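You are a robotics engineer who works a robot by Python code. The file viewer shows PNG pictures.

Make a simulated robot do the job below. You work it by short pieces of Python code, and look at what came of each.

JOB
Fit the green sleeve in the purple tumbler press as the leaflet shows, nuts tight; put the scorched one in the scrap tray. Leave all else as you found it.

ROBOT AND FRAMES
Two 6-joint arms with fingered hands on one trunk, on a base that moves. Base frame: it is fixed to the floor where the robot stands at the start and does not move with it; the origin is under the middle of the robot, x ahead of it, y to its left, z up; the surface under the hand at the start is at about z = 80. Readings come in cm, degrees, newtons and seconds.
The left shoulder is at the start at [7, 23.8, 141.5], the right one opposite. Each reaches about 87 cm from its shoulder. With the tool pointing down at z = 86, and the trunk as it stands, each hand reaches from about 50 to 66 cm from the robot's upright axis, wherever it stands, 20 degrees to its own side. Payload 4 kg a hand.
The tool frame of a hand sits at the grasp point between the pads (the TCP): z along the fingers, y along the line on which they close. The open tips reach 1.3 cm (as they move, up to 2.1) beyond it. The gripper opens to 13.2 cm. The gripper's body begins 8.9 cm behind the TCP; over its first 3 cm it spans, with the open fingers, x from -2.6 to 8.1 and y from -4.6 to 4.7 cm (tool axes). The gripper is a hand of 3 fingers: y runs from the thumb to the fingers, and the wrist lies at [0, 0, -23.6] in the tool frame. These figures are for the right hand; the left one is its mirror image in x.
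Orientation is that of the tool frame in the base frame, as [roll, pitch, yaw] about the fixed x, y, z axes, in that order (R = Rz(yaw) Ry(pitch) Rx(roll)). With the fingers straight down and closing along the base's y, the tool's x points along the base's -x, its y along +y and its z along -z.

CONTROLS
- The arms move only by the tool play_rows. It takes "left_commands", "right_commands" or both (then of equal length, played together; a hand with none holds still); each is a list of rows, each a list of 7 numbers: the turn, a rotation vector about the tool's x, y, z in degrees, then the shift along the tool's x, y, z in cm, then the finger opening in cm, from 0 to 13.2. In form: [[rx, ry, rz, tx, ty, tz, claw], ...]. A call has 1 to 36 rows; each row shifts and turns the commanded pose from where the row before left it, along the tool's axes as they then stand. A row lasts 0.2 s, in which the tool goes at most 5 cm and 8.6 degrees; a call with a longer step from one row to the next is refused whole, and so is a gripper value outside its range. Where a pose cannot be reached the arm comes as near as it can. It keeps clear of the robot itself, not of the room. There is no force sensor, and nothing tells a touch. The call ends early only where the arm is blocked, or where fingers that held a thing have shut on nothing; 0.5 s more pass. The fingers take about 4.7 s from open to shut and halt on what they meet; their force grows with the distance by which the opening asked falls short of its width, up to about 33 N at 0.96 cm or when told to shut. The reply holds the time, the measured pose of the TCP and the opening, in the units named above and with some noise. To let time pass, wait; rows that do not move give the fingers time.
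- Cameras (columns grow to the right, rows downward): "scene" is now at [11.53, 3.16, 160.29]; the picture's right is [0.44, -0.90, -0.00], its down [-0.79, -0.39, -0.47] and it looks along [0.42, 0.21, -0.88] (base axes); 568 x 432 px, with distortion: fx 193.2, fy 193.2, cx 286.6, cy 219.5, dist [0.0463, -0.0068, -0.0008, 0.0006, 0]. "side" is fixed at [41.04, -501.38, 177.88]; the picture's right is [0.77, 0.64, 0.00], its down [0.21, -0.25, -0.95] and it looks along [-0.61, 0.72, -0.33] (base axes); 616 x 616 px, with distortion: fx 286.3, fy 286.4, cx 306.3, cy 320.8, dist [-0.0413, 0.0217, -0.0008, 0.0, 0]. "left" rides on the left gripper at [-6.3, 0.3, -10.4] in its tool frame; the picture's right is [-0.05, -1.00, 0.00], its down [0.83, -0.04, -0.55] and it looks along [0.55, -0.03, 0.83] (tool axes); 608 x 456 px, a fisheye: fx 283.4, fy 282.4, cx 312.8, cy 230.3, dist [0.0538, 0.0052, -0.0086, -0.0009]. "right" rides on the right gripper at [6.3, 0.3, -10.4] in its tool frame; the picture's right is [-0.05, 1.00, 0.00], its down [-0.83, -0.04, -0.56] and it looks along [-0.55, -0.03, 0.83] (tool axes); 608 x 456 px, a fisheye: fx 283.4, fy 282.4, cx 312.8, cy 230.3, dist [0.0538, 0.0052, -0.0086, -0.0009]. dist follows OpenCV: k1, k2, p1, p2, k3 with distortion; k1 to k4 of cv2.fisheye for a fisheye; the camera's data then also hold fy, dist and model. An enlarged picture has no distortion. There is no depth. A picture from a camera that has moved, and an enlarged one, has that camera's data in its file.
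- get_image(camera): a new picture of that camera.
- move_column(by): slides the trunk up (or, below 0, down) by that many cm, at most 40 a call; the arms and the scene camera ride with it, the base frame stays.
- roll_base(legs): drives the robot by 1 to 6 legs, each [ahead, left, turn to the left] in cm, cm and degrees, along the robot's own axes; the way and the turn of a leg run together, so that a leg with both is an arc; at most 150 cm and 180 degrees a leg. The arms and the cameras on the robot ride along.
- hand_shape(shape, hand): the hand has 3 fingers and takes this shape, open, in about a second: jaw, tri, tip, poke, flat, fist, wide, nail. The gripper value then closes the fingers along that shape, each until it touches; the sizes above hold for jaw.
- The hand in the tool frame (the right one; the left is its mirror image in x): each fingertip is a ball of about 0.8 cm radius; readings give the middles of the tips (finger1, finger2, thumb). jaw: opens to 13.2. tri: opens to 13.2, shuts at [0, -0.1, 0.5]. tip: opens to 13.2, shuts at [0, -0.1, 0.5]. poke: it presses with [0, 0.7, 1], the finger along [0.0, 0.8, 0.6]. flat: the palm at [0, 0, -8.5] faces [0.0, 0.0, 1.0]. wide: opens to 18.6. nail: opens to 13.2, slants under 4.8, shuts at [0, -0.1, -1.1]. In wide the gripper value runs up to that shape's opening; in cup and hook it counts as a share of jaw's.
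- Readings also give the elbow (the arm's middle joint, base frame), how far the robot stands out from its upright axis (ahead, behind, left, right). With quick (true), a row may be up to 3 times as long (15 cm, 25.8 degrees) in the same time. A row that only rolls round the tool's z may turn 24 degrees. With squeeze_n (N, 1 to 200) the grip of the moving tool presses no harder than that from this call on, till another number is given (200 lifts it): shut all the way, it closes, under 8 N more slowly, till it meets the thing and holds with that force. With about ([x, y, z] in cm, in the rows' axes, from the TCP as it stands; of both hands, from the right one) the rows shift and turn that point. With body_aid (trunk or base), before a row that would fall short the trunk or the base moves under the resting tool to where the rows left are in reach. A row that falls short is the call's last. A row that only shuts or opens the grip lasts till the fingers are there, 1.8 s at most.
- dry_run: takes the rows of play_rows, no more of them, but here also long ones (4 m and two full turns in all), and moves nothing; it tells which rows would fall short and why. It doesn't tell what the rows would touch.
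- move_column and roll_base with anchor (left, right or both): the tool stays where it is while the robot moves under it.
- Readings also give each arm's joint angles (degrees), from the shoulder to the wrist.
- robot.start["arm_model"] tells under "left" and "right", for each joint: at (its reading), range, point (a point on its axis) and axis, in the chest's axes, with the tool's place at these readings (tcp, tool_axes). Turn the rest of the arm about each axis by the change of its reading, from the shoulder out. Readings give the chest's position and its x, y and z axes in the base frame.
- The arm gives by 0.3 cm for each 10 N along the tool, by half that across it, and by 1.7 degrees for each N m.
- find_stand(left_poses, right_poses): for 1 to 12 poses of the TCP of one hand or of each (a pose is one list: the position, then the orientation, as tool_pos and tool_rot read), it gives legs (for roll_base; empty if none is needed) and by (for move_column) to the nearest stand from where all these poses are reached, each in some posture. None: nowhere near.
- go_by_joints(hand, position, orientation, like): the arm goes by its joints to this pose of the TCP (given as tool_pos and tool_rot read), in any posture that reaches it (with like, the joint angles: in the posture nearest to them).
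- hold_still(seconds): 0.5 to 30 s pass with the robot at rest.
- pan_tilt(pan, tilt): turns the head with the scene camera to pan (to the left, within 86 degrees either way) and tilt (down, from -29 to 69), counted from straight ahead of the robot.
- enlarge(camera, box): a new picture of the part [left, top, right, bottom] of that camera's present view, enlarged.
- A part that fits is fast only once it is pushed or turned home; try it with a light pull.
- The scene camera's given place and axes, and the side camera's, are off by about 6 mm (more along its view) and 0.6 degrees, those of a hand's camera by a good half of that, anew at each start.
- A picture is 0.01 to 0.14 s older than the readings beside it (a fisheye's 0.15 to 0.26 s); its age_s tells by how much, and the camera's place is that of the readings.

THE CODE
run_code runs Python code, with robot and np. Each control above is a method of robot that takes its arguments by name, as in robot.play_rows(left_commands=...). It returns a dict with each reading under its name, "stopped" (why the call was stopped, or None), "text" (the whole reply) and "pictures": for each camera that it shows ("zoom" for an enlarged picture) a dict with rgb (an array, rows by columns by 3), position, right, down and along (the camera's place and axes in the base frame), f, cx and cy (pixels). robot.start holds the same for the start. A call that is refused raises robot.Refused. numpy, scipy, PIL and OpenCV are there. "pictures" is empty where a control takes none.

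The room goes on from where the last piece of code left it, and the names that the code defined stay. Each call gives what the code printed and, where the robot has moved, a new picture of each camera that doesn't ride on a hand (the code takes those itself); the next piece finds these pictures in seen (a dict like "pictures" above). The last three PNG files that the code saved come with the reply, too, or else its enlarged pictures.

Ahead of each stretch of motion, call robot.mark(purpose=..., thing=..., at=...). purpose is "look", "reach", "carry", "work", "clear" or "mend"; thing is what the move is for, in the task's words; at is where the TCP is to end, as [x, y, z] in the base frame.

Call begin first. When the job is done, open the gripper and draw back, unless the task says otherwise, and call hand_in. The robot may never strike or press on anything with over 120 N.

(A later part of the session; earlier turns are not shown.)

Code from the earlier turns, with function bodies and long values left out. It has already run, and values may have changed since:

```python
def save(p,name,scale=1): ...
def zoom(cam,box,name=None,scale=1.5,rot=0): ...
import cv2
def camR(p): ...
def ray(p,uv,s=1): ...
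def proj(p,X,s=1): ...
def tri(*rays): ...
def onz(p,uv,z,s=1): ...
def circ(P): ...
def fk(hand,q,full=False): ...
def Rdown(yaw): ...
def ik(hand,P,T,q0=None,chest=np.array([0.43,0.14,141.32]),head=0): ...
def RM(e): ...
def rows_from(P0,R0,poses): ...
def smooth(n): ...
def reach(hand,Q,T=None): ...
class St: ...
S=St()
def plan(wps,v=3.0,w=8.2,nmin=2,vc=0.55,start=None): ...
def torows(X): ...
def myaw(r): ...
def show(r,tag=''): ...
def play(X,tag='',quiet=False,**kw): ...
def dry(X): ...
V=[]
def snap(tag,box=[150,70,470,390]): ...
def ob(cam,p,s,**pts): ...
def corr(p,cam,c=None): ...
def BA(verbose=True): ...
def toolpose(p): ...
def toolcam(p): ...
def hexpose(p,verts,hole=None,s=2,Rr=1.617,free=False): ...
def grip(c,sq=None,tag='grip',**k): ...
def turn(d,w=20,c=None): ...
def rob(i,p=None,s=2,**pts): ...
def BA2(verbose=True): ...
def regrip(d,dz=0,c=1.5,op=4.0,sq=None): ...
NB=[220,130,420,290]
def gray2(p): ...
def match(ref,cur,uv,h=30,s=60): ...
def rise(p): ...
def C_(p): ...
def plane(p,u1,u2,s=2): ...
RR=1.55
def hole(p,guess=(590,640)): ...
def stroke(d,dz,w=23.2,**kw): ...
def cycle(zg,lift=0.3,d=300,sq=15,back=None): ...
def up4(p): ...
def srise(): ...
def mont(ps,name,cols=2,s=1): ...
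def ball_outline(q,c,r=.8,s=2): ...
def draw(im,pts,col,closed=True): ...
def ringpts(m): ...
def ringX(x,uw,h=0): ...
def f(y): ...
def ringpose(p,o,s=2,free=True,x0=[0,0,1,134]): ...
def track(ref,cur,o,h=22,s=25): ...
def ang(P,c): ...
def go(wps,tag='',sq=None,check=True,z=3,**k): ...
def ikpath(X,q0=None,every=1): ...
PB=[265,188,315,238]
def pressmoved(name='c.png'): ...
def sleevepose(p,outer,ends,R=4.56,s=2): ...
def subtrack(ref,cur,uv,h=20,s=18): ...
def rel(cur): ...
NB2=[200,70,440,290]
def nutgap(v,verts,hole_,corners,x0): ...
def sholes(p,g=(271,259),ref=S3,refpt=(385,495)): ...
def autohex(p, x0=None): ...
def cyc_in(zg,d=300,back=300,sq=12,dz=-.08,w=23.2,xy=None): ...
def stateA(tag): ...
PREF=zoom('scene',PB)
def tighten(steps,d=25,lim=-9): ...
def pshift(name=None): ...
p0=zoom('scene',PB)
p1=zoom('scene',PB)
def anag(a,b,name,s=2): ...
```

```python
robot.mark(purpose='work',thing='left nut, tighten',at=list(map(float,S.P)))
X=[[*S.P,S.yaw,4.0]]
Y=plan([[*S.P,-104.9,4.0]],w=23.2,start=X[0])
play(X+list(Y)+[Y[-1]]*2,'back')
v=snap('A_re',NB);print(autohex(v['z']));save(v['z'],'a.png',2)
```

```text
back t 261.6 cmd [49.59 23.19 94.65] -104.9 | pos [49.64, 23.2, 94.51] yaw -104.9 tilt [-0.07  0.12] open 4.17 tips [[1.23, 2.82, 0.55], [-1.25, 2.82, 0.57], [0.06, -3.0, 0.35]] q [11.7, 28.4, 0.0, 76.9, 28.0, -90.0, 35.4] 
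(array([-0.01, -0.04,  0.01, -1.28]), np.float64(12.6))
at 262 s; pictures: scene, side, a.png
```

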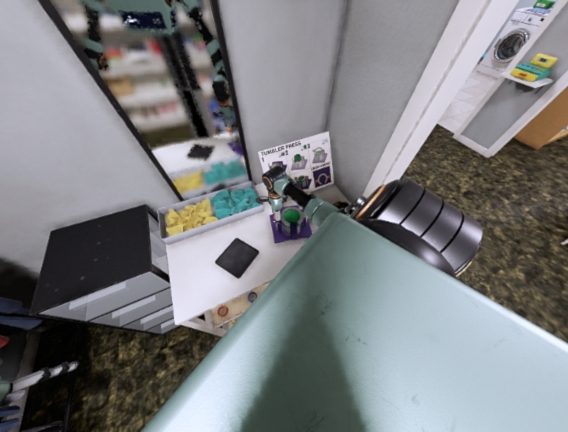

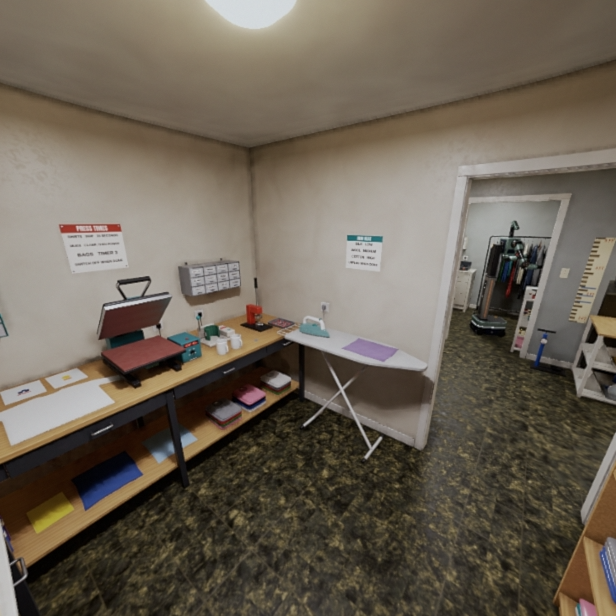

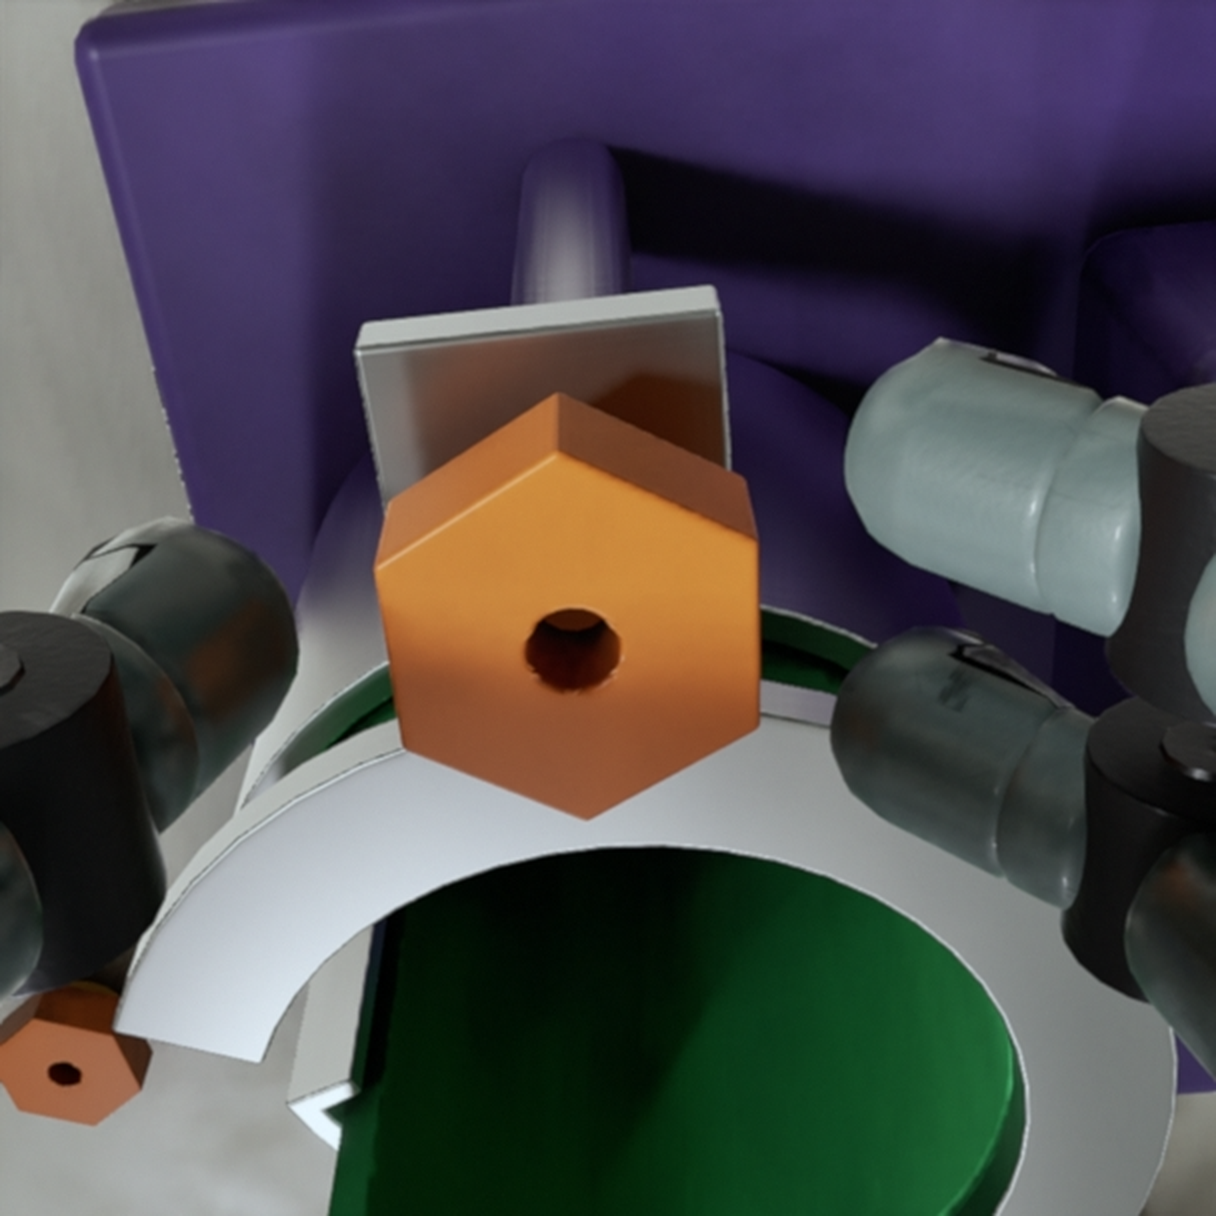

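```python
def tighten2(steps,d=15,lim=-16,frac=.45):
    v=snap('t',NB);h=autohex(v['z'])[0];prev=S.yaw-h[3];print('start',h)
    for i in range(steps):
        if S.yaw-d<-240: print('limit');break
        X=plan([[*S.P,S.yaw-d,S.c]],w=7);r=play(np.vstack([X]+[X[-1]]*2),quiet=True)
        v=snap('tight',NB);v['hex']=autohex(v['z']);ps=pshift();h=v['hex'][0];now=S.yaw-h[3]
        print(round(S.yaw,1),round(myaw(r),1),r['right_opening'],v['hex'],'nut turned',round(prev-now,1),ps[0],r['right_fingertips'])
        stop=(prev-now)<frac*d;prev=now
        if stop or h[3]<lim or h[3]>8 or np.abs(ps[0]).max()>7: break
    return v
grip(1.2,33)
v=tighten2(5,15)
p2=zoom('scene',PB);anag(p1,p2,'b.png');save(v['z'],'a.png',2)
```

```text
grip t 263.4 cmd [49.59 23.19 94.65] -104.9 | pos [49.61, 23.22, 94.45] yaw -105.1 tilt [-0.24  0.27] open 2.33 tips [[1.24, 1.82, 0.37], [-1.12, 1.7, 0.39], [0.06, -1.79, 0.36]] q [11.6, 28.4, 0.0, 76.9, 28.0, -89.9, 35.6] 
start [-0.02  0.05 -0.07 -1.3 ]
-119.9 -119.3 2.28 (array([  0.03,   0.06,   0.02, -11.87]), np.float64(9.3)) nut turned 4.4 [ 0.   -1.33] [[1.24, 1.82, 0.37], [-1.18, 1.48, 0.39], [0.06, -1.79, 0.36]]
at 265 s; pictures: scene, side, b.png, a.png
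```

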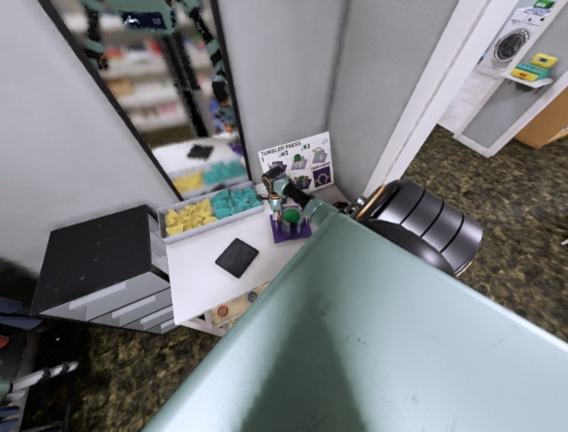

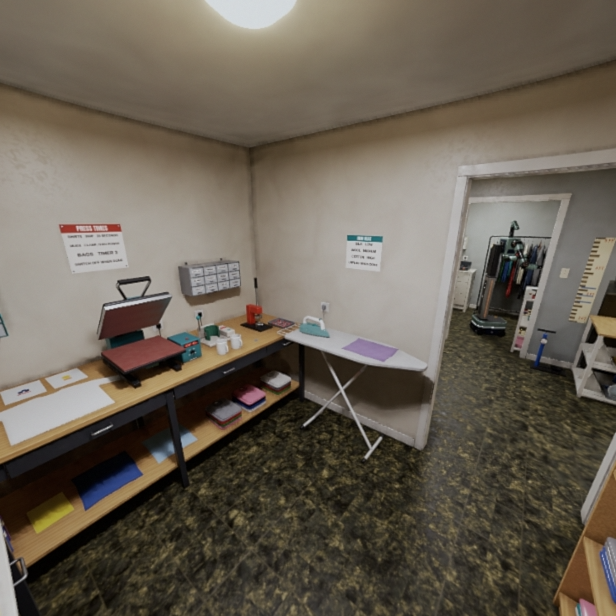

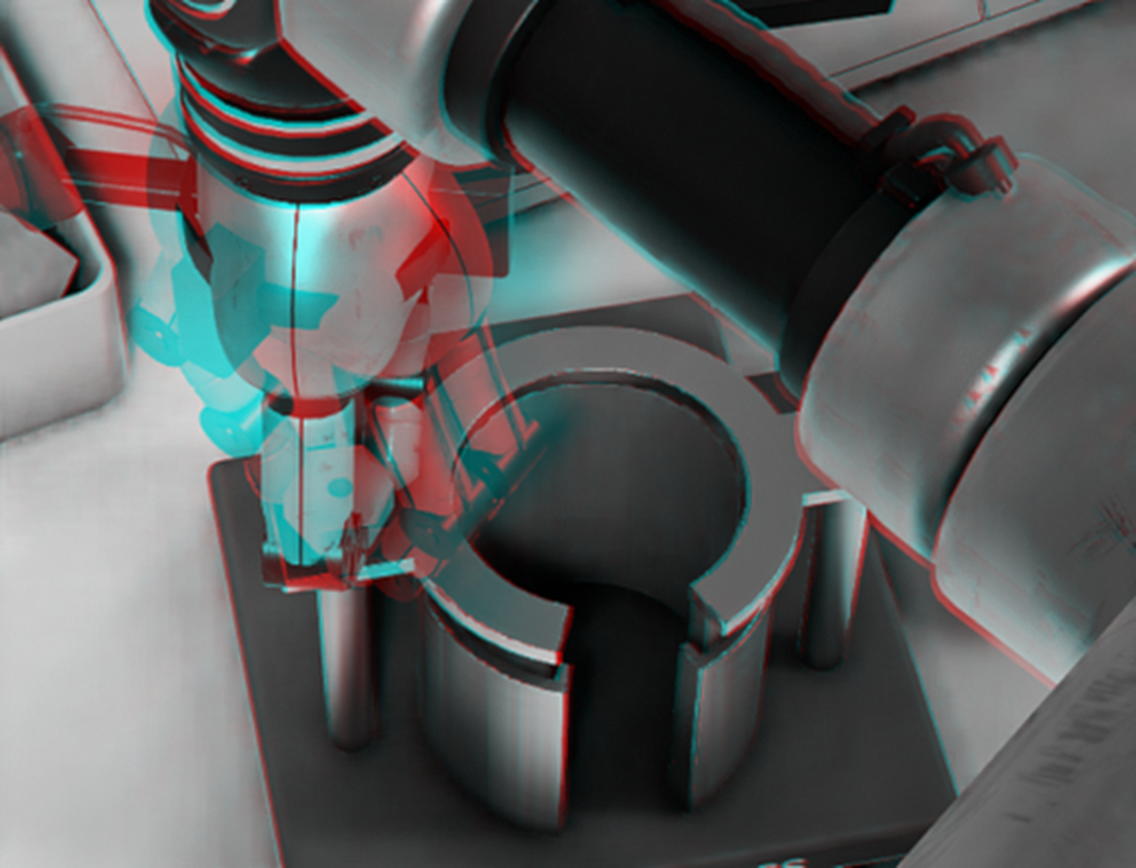

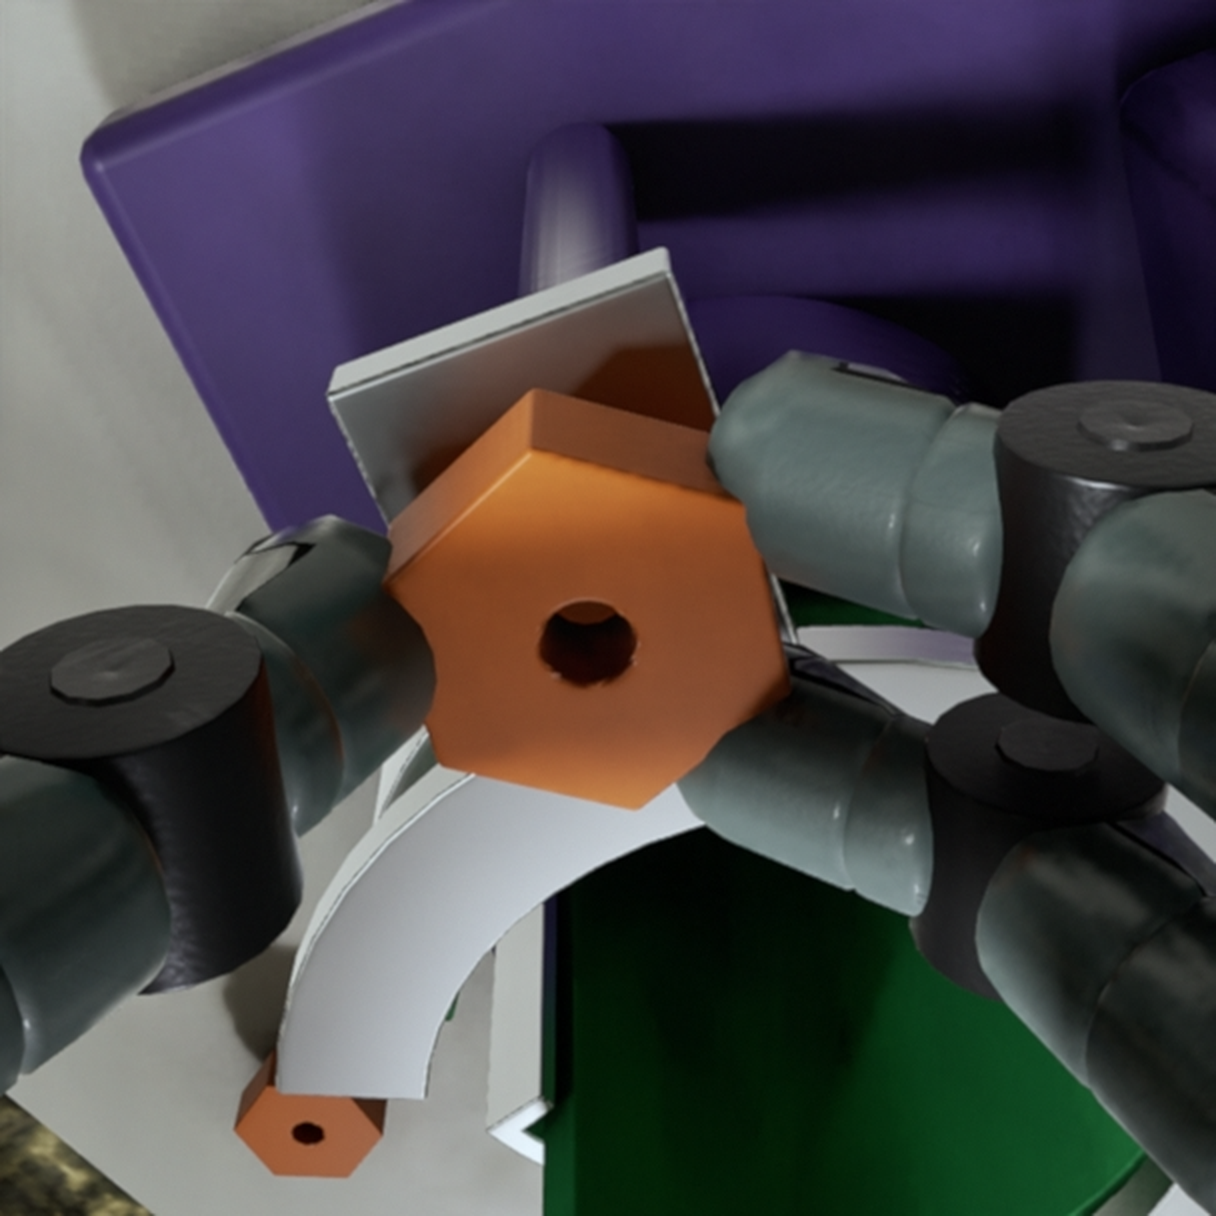

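```python
v=tighten2(8,10,lim=-24,frac=.3)
p2=zoom('scene',PB);anag(p1,p2,'b.png');save(v['z'],'a.png',2)
```

```text
start [  0.03   0.06   0.03 -11.94]
-129.9 -129.2 2.28 (array([  0.08,   0.04,  -0.02, -14.63]), np.float64(8.6)) nut turned 7.3 [-0.33 -1.67] [[1.24, 1.82, 0.37], [-1.18, 1.51, 0.41], [0.06, -1.79, 0.36]]
-139.9 -138.9 2.23 (array([  0.2 ,   0.06,  -0.07, -16.86]), np.float64(9.0)) nut turned 7.8 [-0.67 -1.67] [[1.24, 1.82, 0.37], [-1.18, 1.51, 0.41], [0.06, -1.79, 0.36]]
-149.9 -149.1 2.22 (array([  0.15,   0.08,   0.06, -20.15]), np.float64(9.1)) nut turned 6.7 [-0.33 -2.33] [[1.17, 1.67, 0.35], [-1.18, 1.51, 0.41], [0.06, -1.79, 0.36]]
-159.9 -158.7 2.22 (array([  0.24,   0.07,   0.02, -22.81]), np.float64(9.9)) nut turned 7.3 [-0.33 -2.33] [[1.22, 1.86, 0.38], [-1.18, 1.51, 0.41], [0.06, -1.79, 0.36]]
-169.9 -168.5 2.22 (array([  0.31,   0.08,   0.02, -26.5 ]), np.float64(9.9)) nut turned 6.3 [-4.67 -3.  ] [[1.22, 1.86, 0.38], [-1.16, 1.35, 0.48], [0.06, -1.79, 0.36]]
at 269 s; pictures: scene, side, b.png, a.png
```

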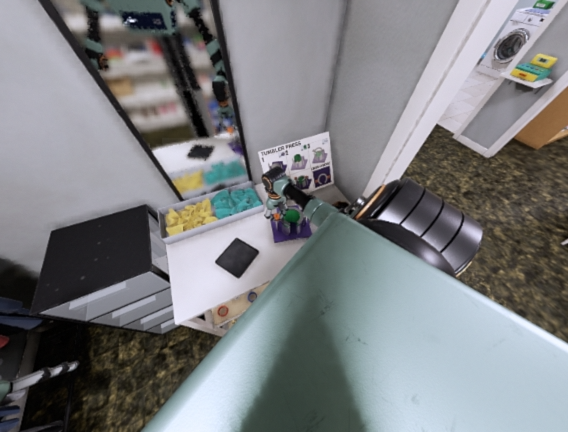

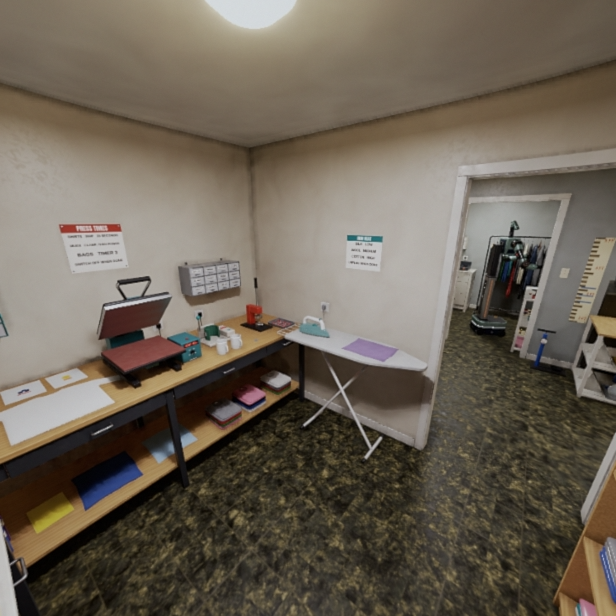

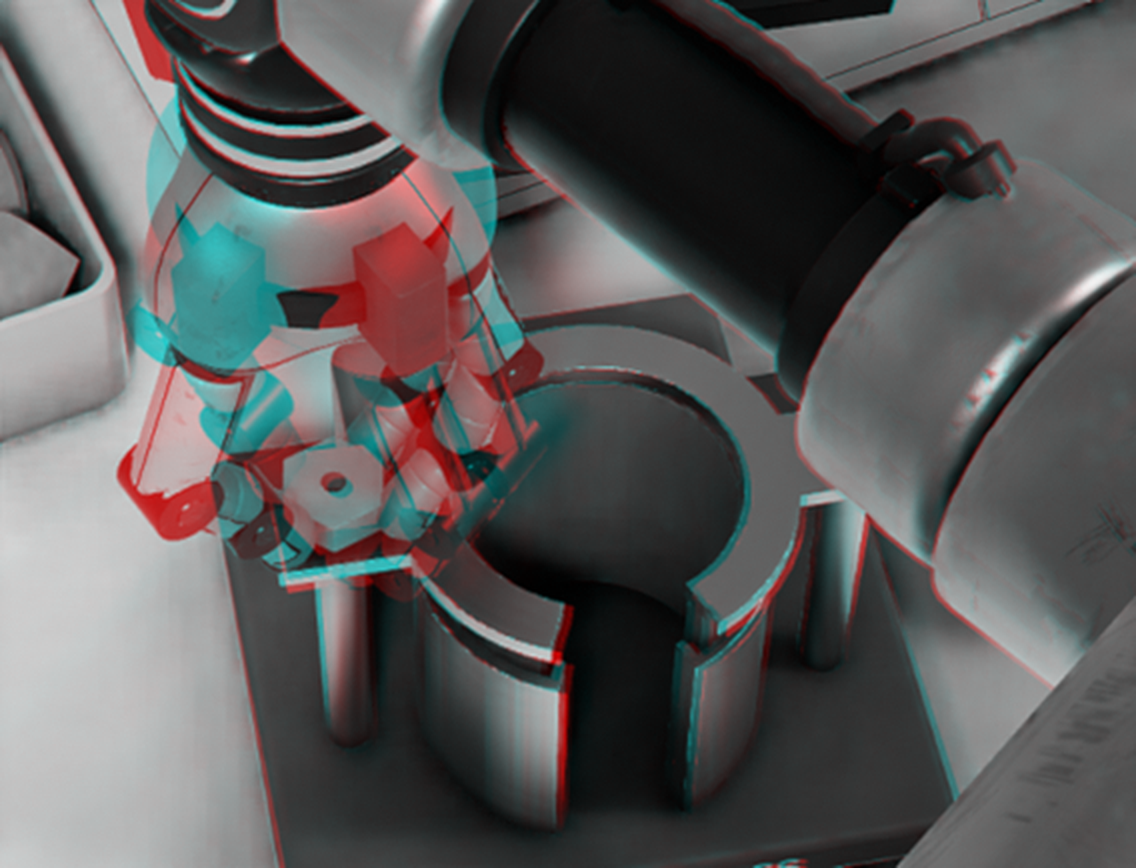

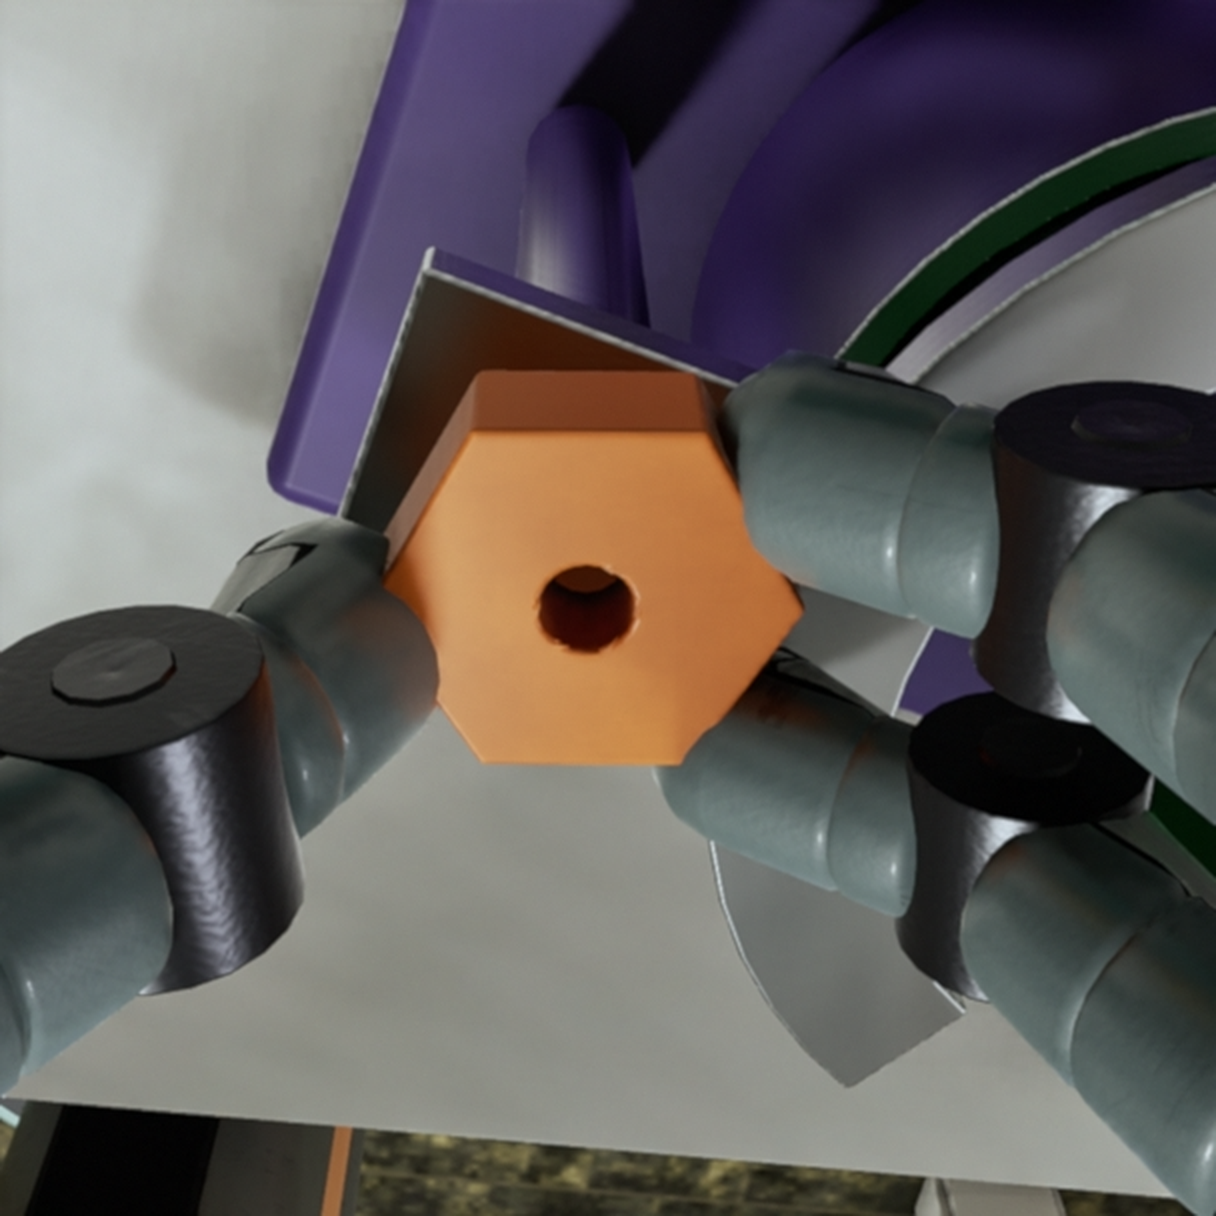

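```python
robot.mark(purpose='clear',thing='left nut',at=[49.59,23.19,97.0])
grip(4.2)
v=snap('A_done',NB);print(autohex(v['z']));vA=v
robot.mark(purpose='reach',thing='right nut',at=[34.81,9.73,81.64])
go([[49.55,23.15,96.8,-166,4.2],[42,16.5,97.3,-120,4.2],[35.6,10.6,90,-65,4.2],[34.81,9.73,83.6,-35,4.2]],'aboveB')
v=snap('abovePB',NB)
save(vA['z'],'b.png',1);save(v['z'],'a.png',2)
```

```text
grip t 271.2 cmd [49.59 23.19 94.65] -169.9 | pos [49.62, 23.17, 94.69] yaw -169.8 tilt [-0.12  0.08] open 4.17 tips [[1.16, 2.88, 0.71], [-1.22, 2.94, 0.46], [0.04, -3.04, 0.4]] q [11.9, 28.3, 0.0, 76.7, 27.6, -90.1, 100.3] 
(array([  0.02,  -0.05,   0.19, -28.97]), np.float64(11.0))
aboveB t 275.8 cmd [34.81  9.73 83.6 ] -35.0 | pos [34.67, 9.7, 83.45] yaw -35.0 tilt [-0. -0.] open 4.17 tips [[1.16, 2.88, 0.71], [-1.22, 2.94, 0.46], [0.04, -3.04, 0.4]] q [-20.7, 39.4, 0.0, 81.1, 42.2, -62.5, -34.7]
at 276 s; pictures: scene, side, b.png, a.png
```

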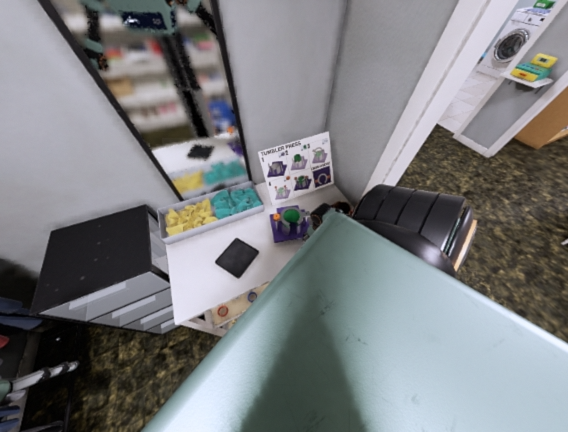

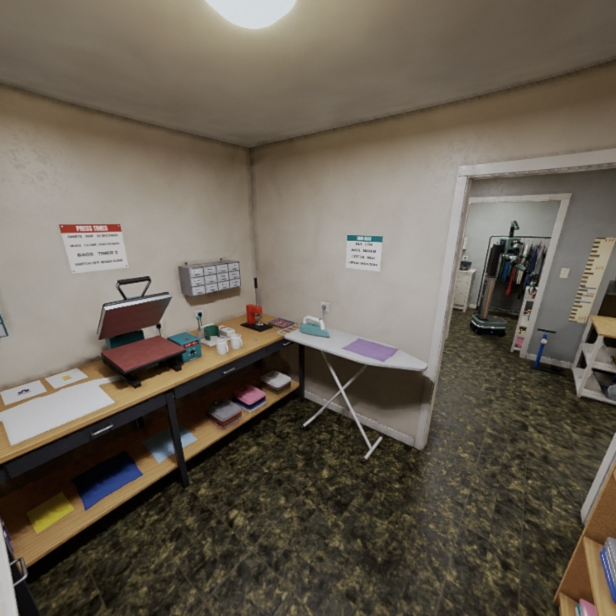

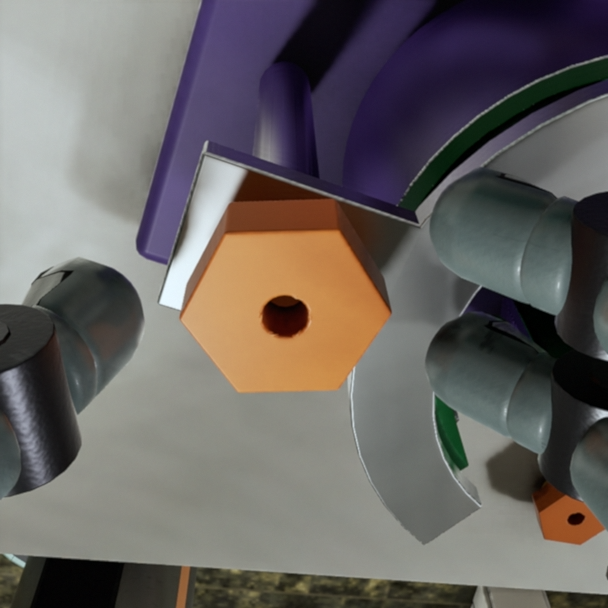

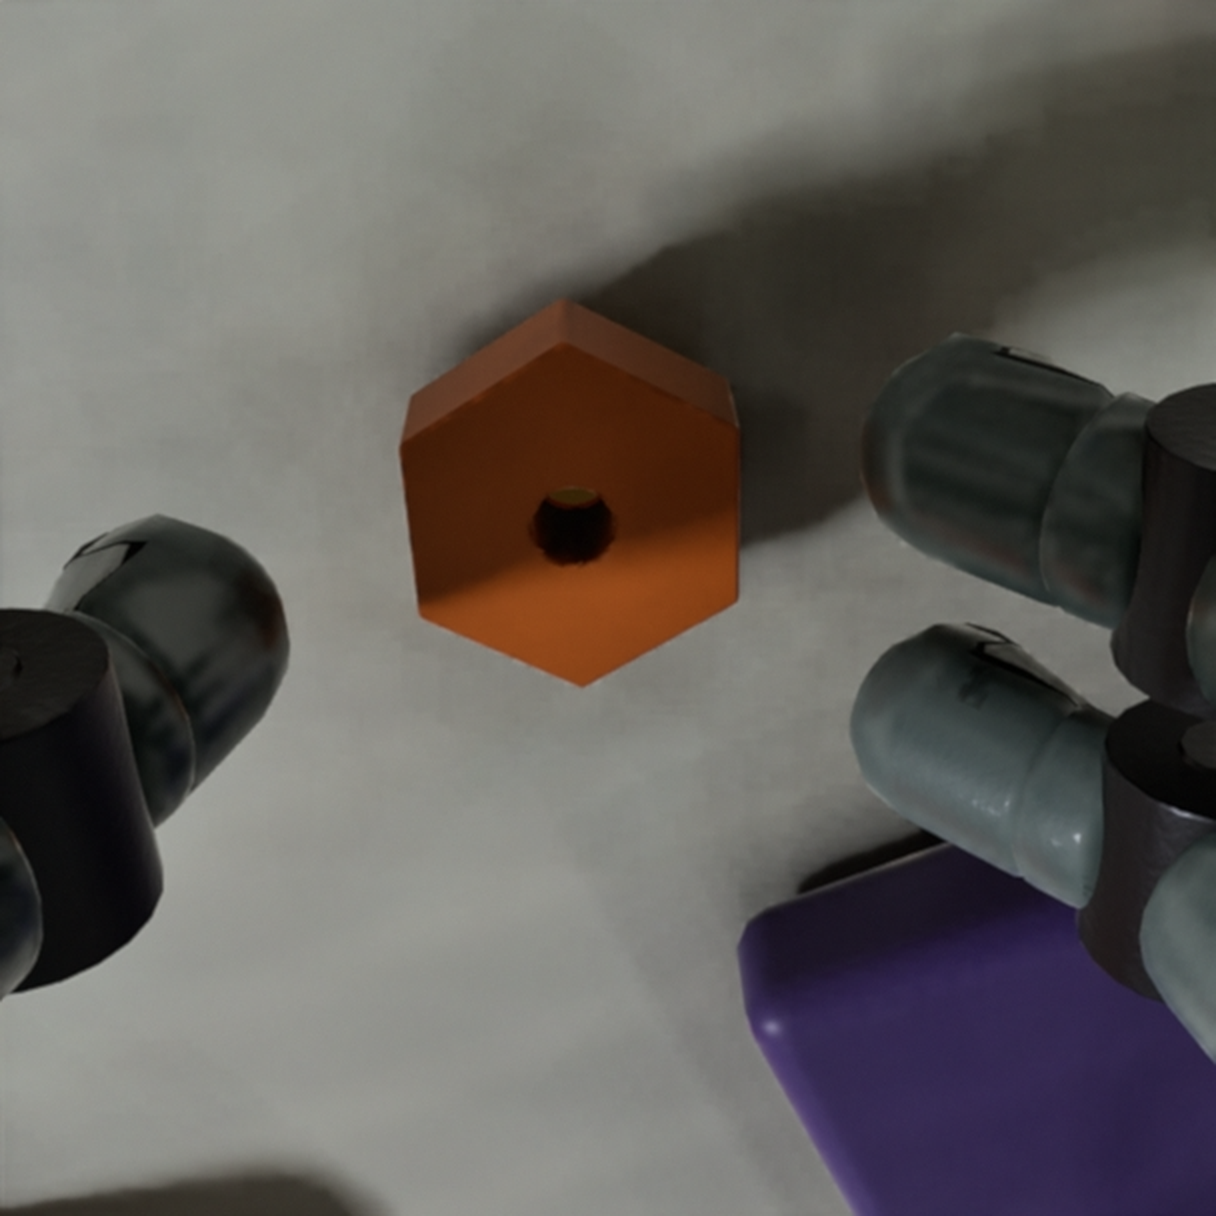

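```python
h,e=hexpose(v['z'],[(563,341),(739,427),(738,598),(582,687),(419,615),(401,445)],(571,526),Rr=RR);print(h,e)
Q=S.P+S.R@(h[:3]-[-.05,.06,.08]);yw=S.yaw-h[3];print(Q,yw)
Q[2]=np.clip(Q[2],81.58,81.72)
robot.mark(purpose='reach',thing='right nut',at=list(map(float,Q)))
go([[*Q,yw,3.7]],'down',z=1)
grip(1.5,8)
v=snap('gripPB',NB);print(autohex(v['z']));save(v['z'],'a.png',2)
```

```text
[ 0.09 -0.02  1.85 -0.11] 1.1
[34.65  9.74 81.83] -34.89394257529177
down t 276.8 cmd [34.65  9.74 81.72] -34.9 | pos [34.58, 9.68, 81.71] yaw -35.0 tilt [-0. -0.] open 3.6 tips [[1.18, 2.59, 0.52], [-1.16, 2.68, 0.66], [0.04, -2.77, 0.46]] q [-18.5, 36.8, 0.0, 76.7, 40.6, -61.0, -37.4] 
grip t 278.3 cmd [34.65  9.74 81.72] -34.9 | pos [34.59, 9.68, 81.71] yaw -35.0 tilt [-0. -0.] open 2.38 tips [[1.23, 1.97, 0.54], [-1.15, 1.87, 0.48], [-0.03, -1.9, 0.35]] q [-18.5, 36.8, 0.0, 76.7, 40.6, -61.0, -37.4] 
(array([-0.07,  0.03, -0.05,  0.27]), np.float64(8.8))
at 278 s; pictures: scene, side, a.png
```

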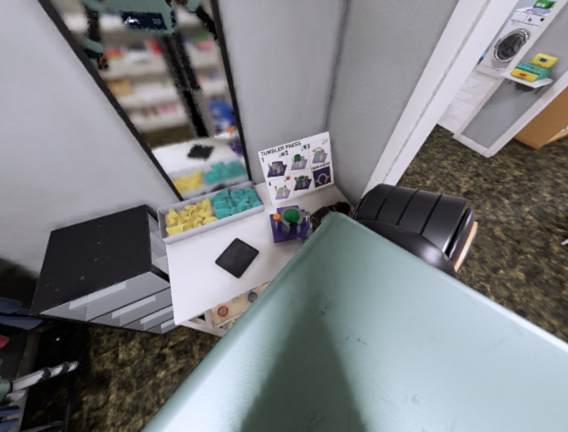

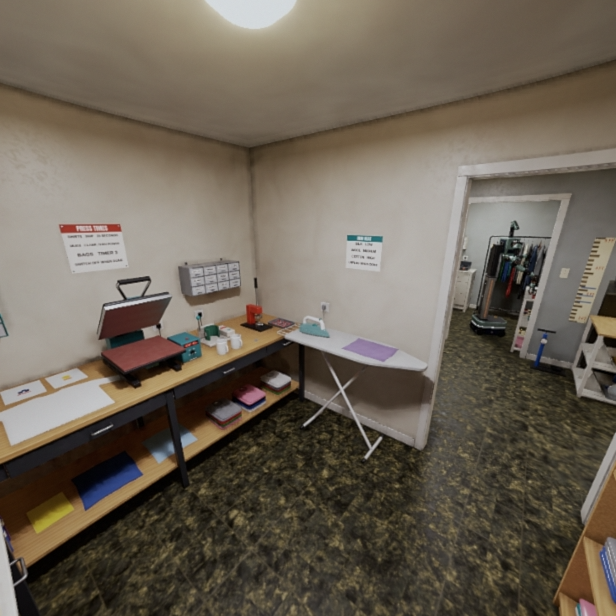

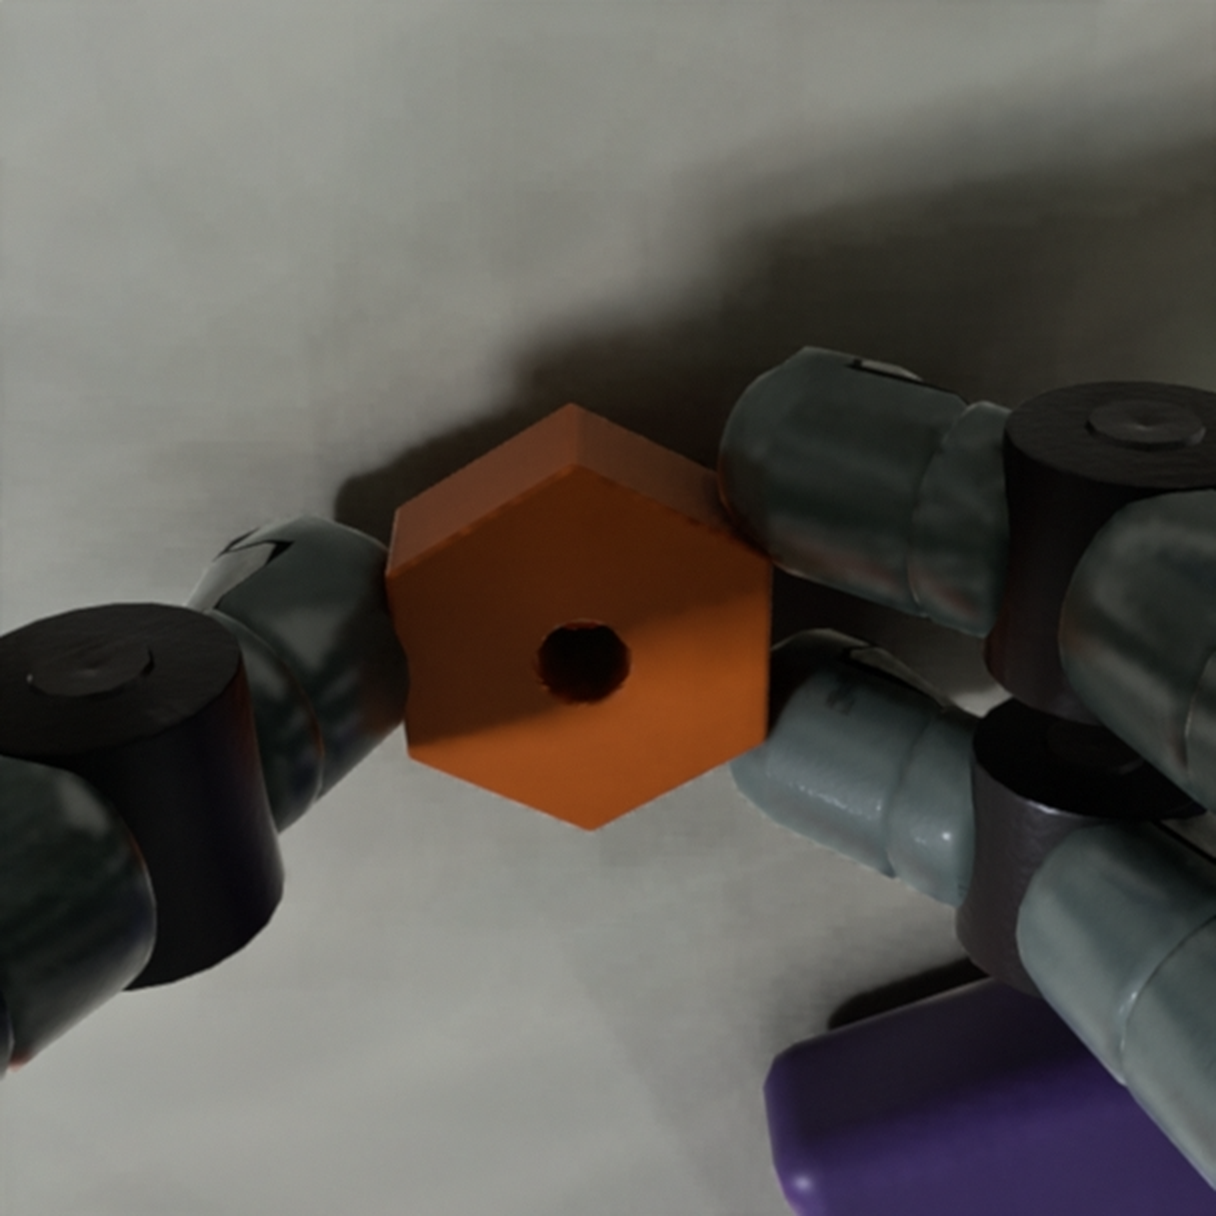

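```python
robot.mark(purpose='carry',thing='right nut',at=[46.67,9.07,95.1])
go([[34.7,9.72,84.0,-30,1.5],[36.5,9.6,94,5,1.5],[42,9.3,99.8,50,1.5],[46.67,9.07,100,90.7,1.5]],'overB')
v=snap('overStudB',NB2);save(v['z'],'a.png',2);save(V[54]['z'],'b.png',2)
print(S.last['right_opening'])
```

```text
overB t 282.6 cmd [ 46.67   9.07 100.  ] 90.7 | pos [46.82, 9.1, 99.89] yaw 90.5 tilt [-0.3  0.1] open 2.33 tips [[1.23, 1.97, 0.54], [-1.15, 1.87, 0.48], [0.01, -2.05, 0.27]] q [-8.6, 58.3, 0.0, 86.8, 58.9, -79.7, -156.6] 
2.33
at 283 s; pictures: scene, side, a.png, b.png
```

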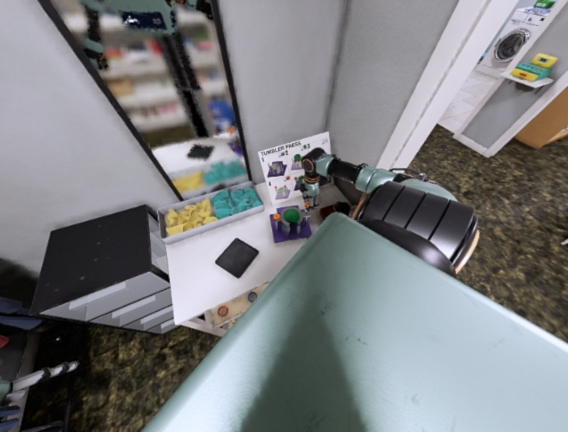

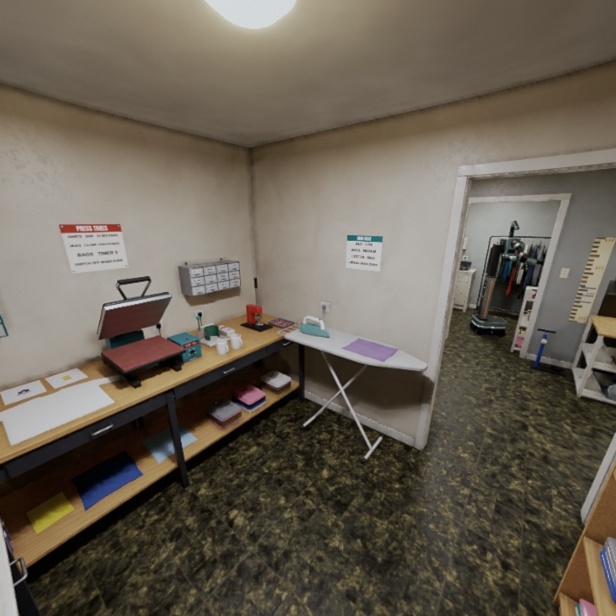

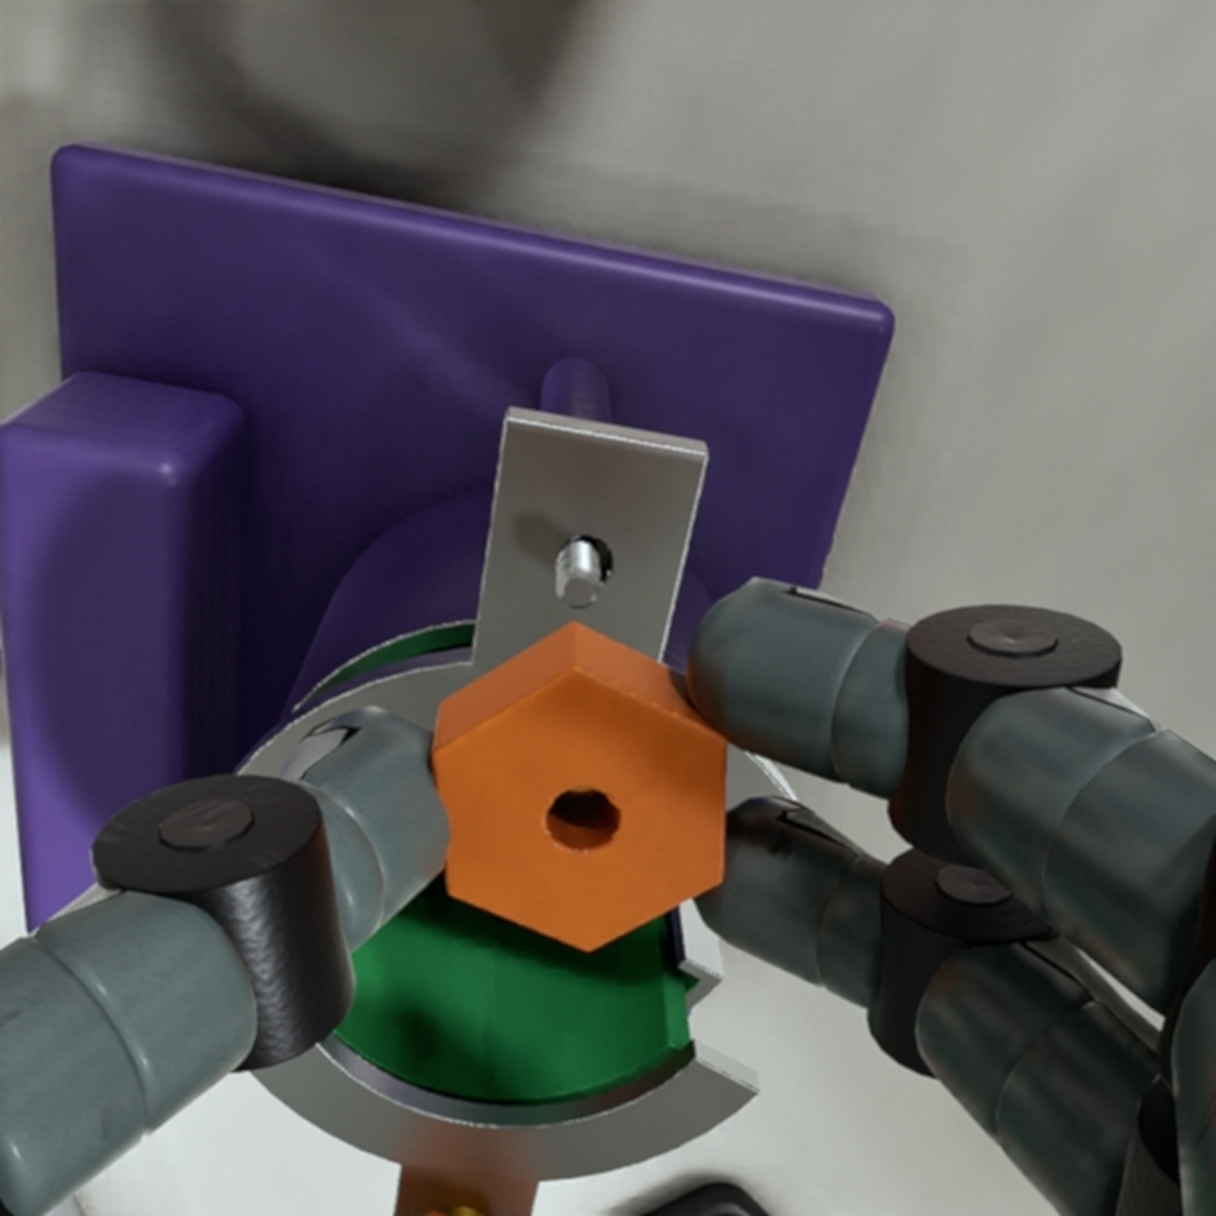

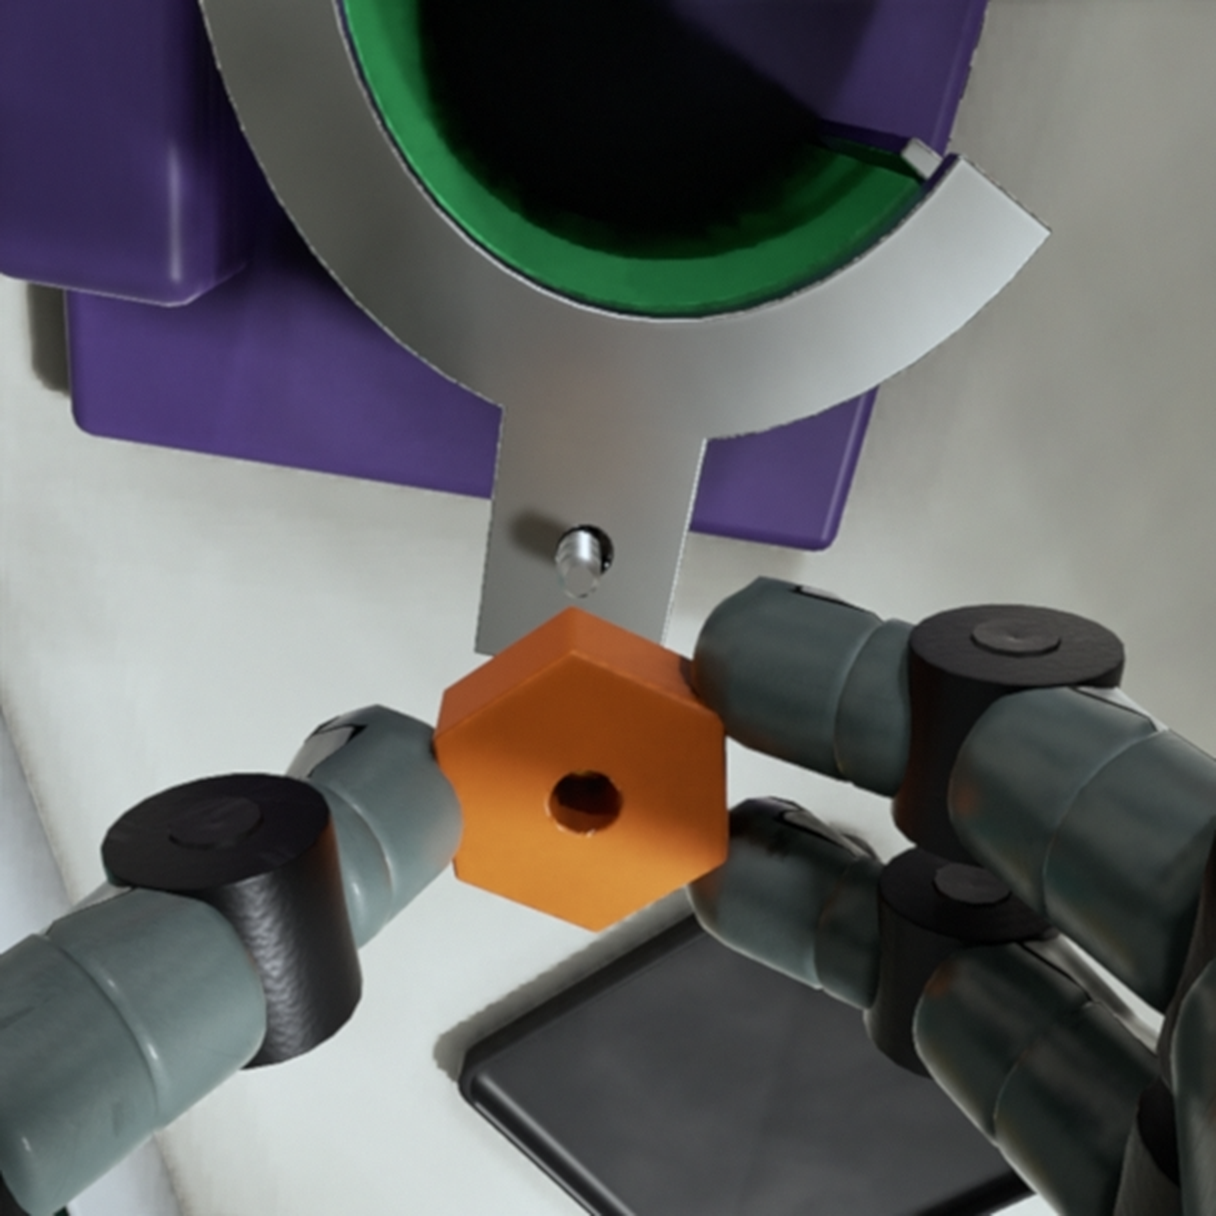

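```python
hB,e=hexpose(v['z'],[(577,668),(726,738),(723,879),(588,951),(448,892),(434,755)],(582,820),Rr=RR);print('nutB',hB,e)
print(hexpose(v['z'],[(577,668),(726,738),(723,879),(588,951),(448,892),(434,755)],(582,820),Rr=RR,free=True))
hA,e=hexpose(V[54]['z'],[(573,651),(724,718),(727,858),(596,932),(455,877),(436,741)],(586,802),Rr=RR);print('nutA',hA,e)
for z in (5.9,6.0,6.1,6.2): print(z,onz(toolcam(v['z']),(580,590),z,2),onz(toolcam(V[54]['z']),(580,580),z,2))
print('bottom vertex',onz(toolcam(v['z']),(575,621),hB[2]+1.0,2),onz(toolcam(V[54]['z']),(571,606),hA[2]+1.0,2))
for i in (54,55,56,57):print(V[i]['P'],V[i]['r']['right_tool_pos'])
for i in (16,17,21,22):print(V[i]['P'],V[i]['r']['right_tool_pos'])
zoom('right',[290,140,340,200],'a.png',1.5);zoom('scene',[285,185,325,225],'b.png',2)
```

```text
nutB [-0.11  0.02  0.03  0.23] 1.5
(array([-0.1 ,  0.02,  0.02,  0.75,  2.09,  0.16]), 1.0)
nutA [-0.04  0.05  0.24 -1.62] 1.0
5.9 [-0.03  0.02  5.9 ] [0.11 0.03 5.9 ]
6.0 [-0.07  0.02  6.  ] [0.07 0.03 6.  ]
6.1 [-0.11  0.02  6.1 ] [0.03 0.03 6.1 ]
6.2 [-0.14  0.02  6.2 ] [-0.    0.03  6.2 ]
bottom vertex [1.48 0.03 1.03] [ 1.54 -0.01  1.24]
[ 49.6  23.2 100. ] [49.64, 23.36, 100.16]
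[49.65 23.15 96.1 ] [49.76, 23.25, 96.26]
[49.63 23.17 95.08] [49.64, 23.18, 95.19]
[49.63 23.17 94.88] [49.7, 23.27, 95.09]
[46.63  9.1  94.85] [46.84, 9.05, 94.67]
[46.63  9.1  94.95] [46.78, 9.15, 94.7]
[46.63  9.1  95.59] [46.73, 9.18, 95.32]
[46.63  9.1  96.7 ] [46.78, 9.12, 96.44]
at 283 s; pictures: a.png, b.png
```

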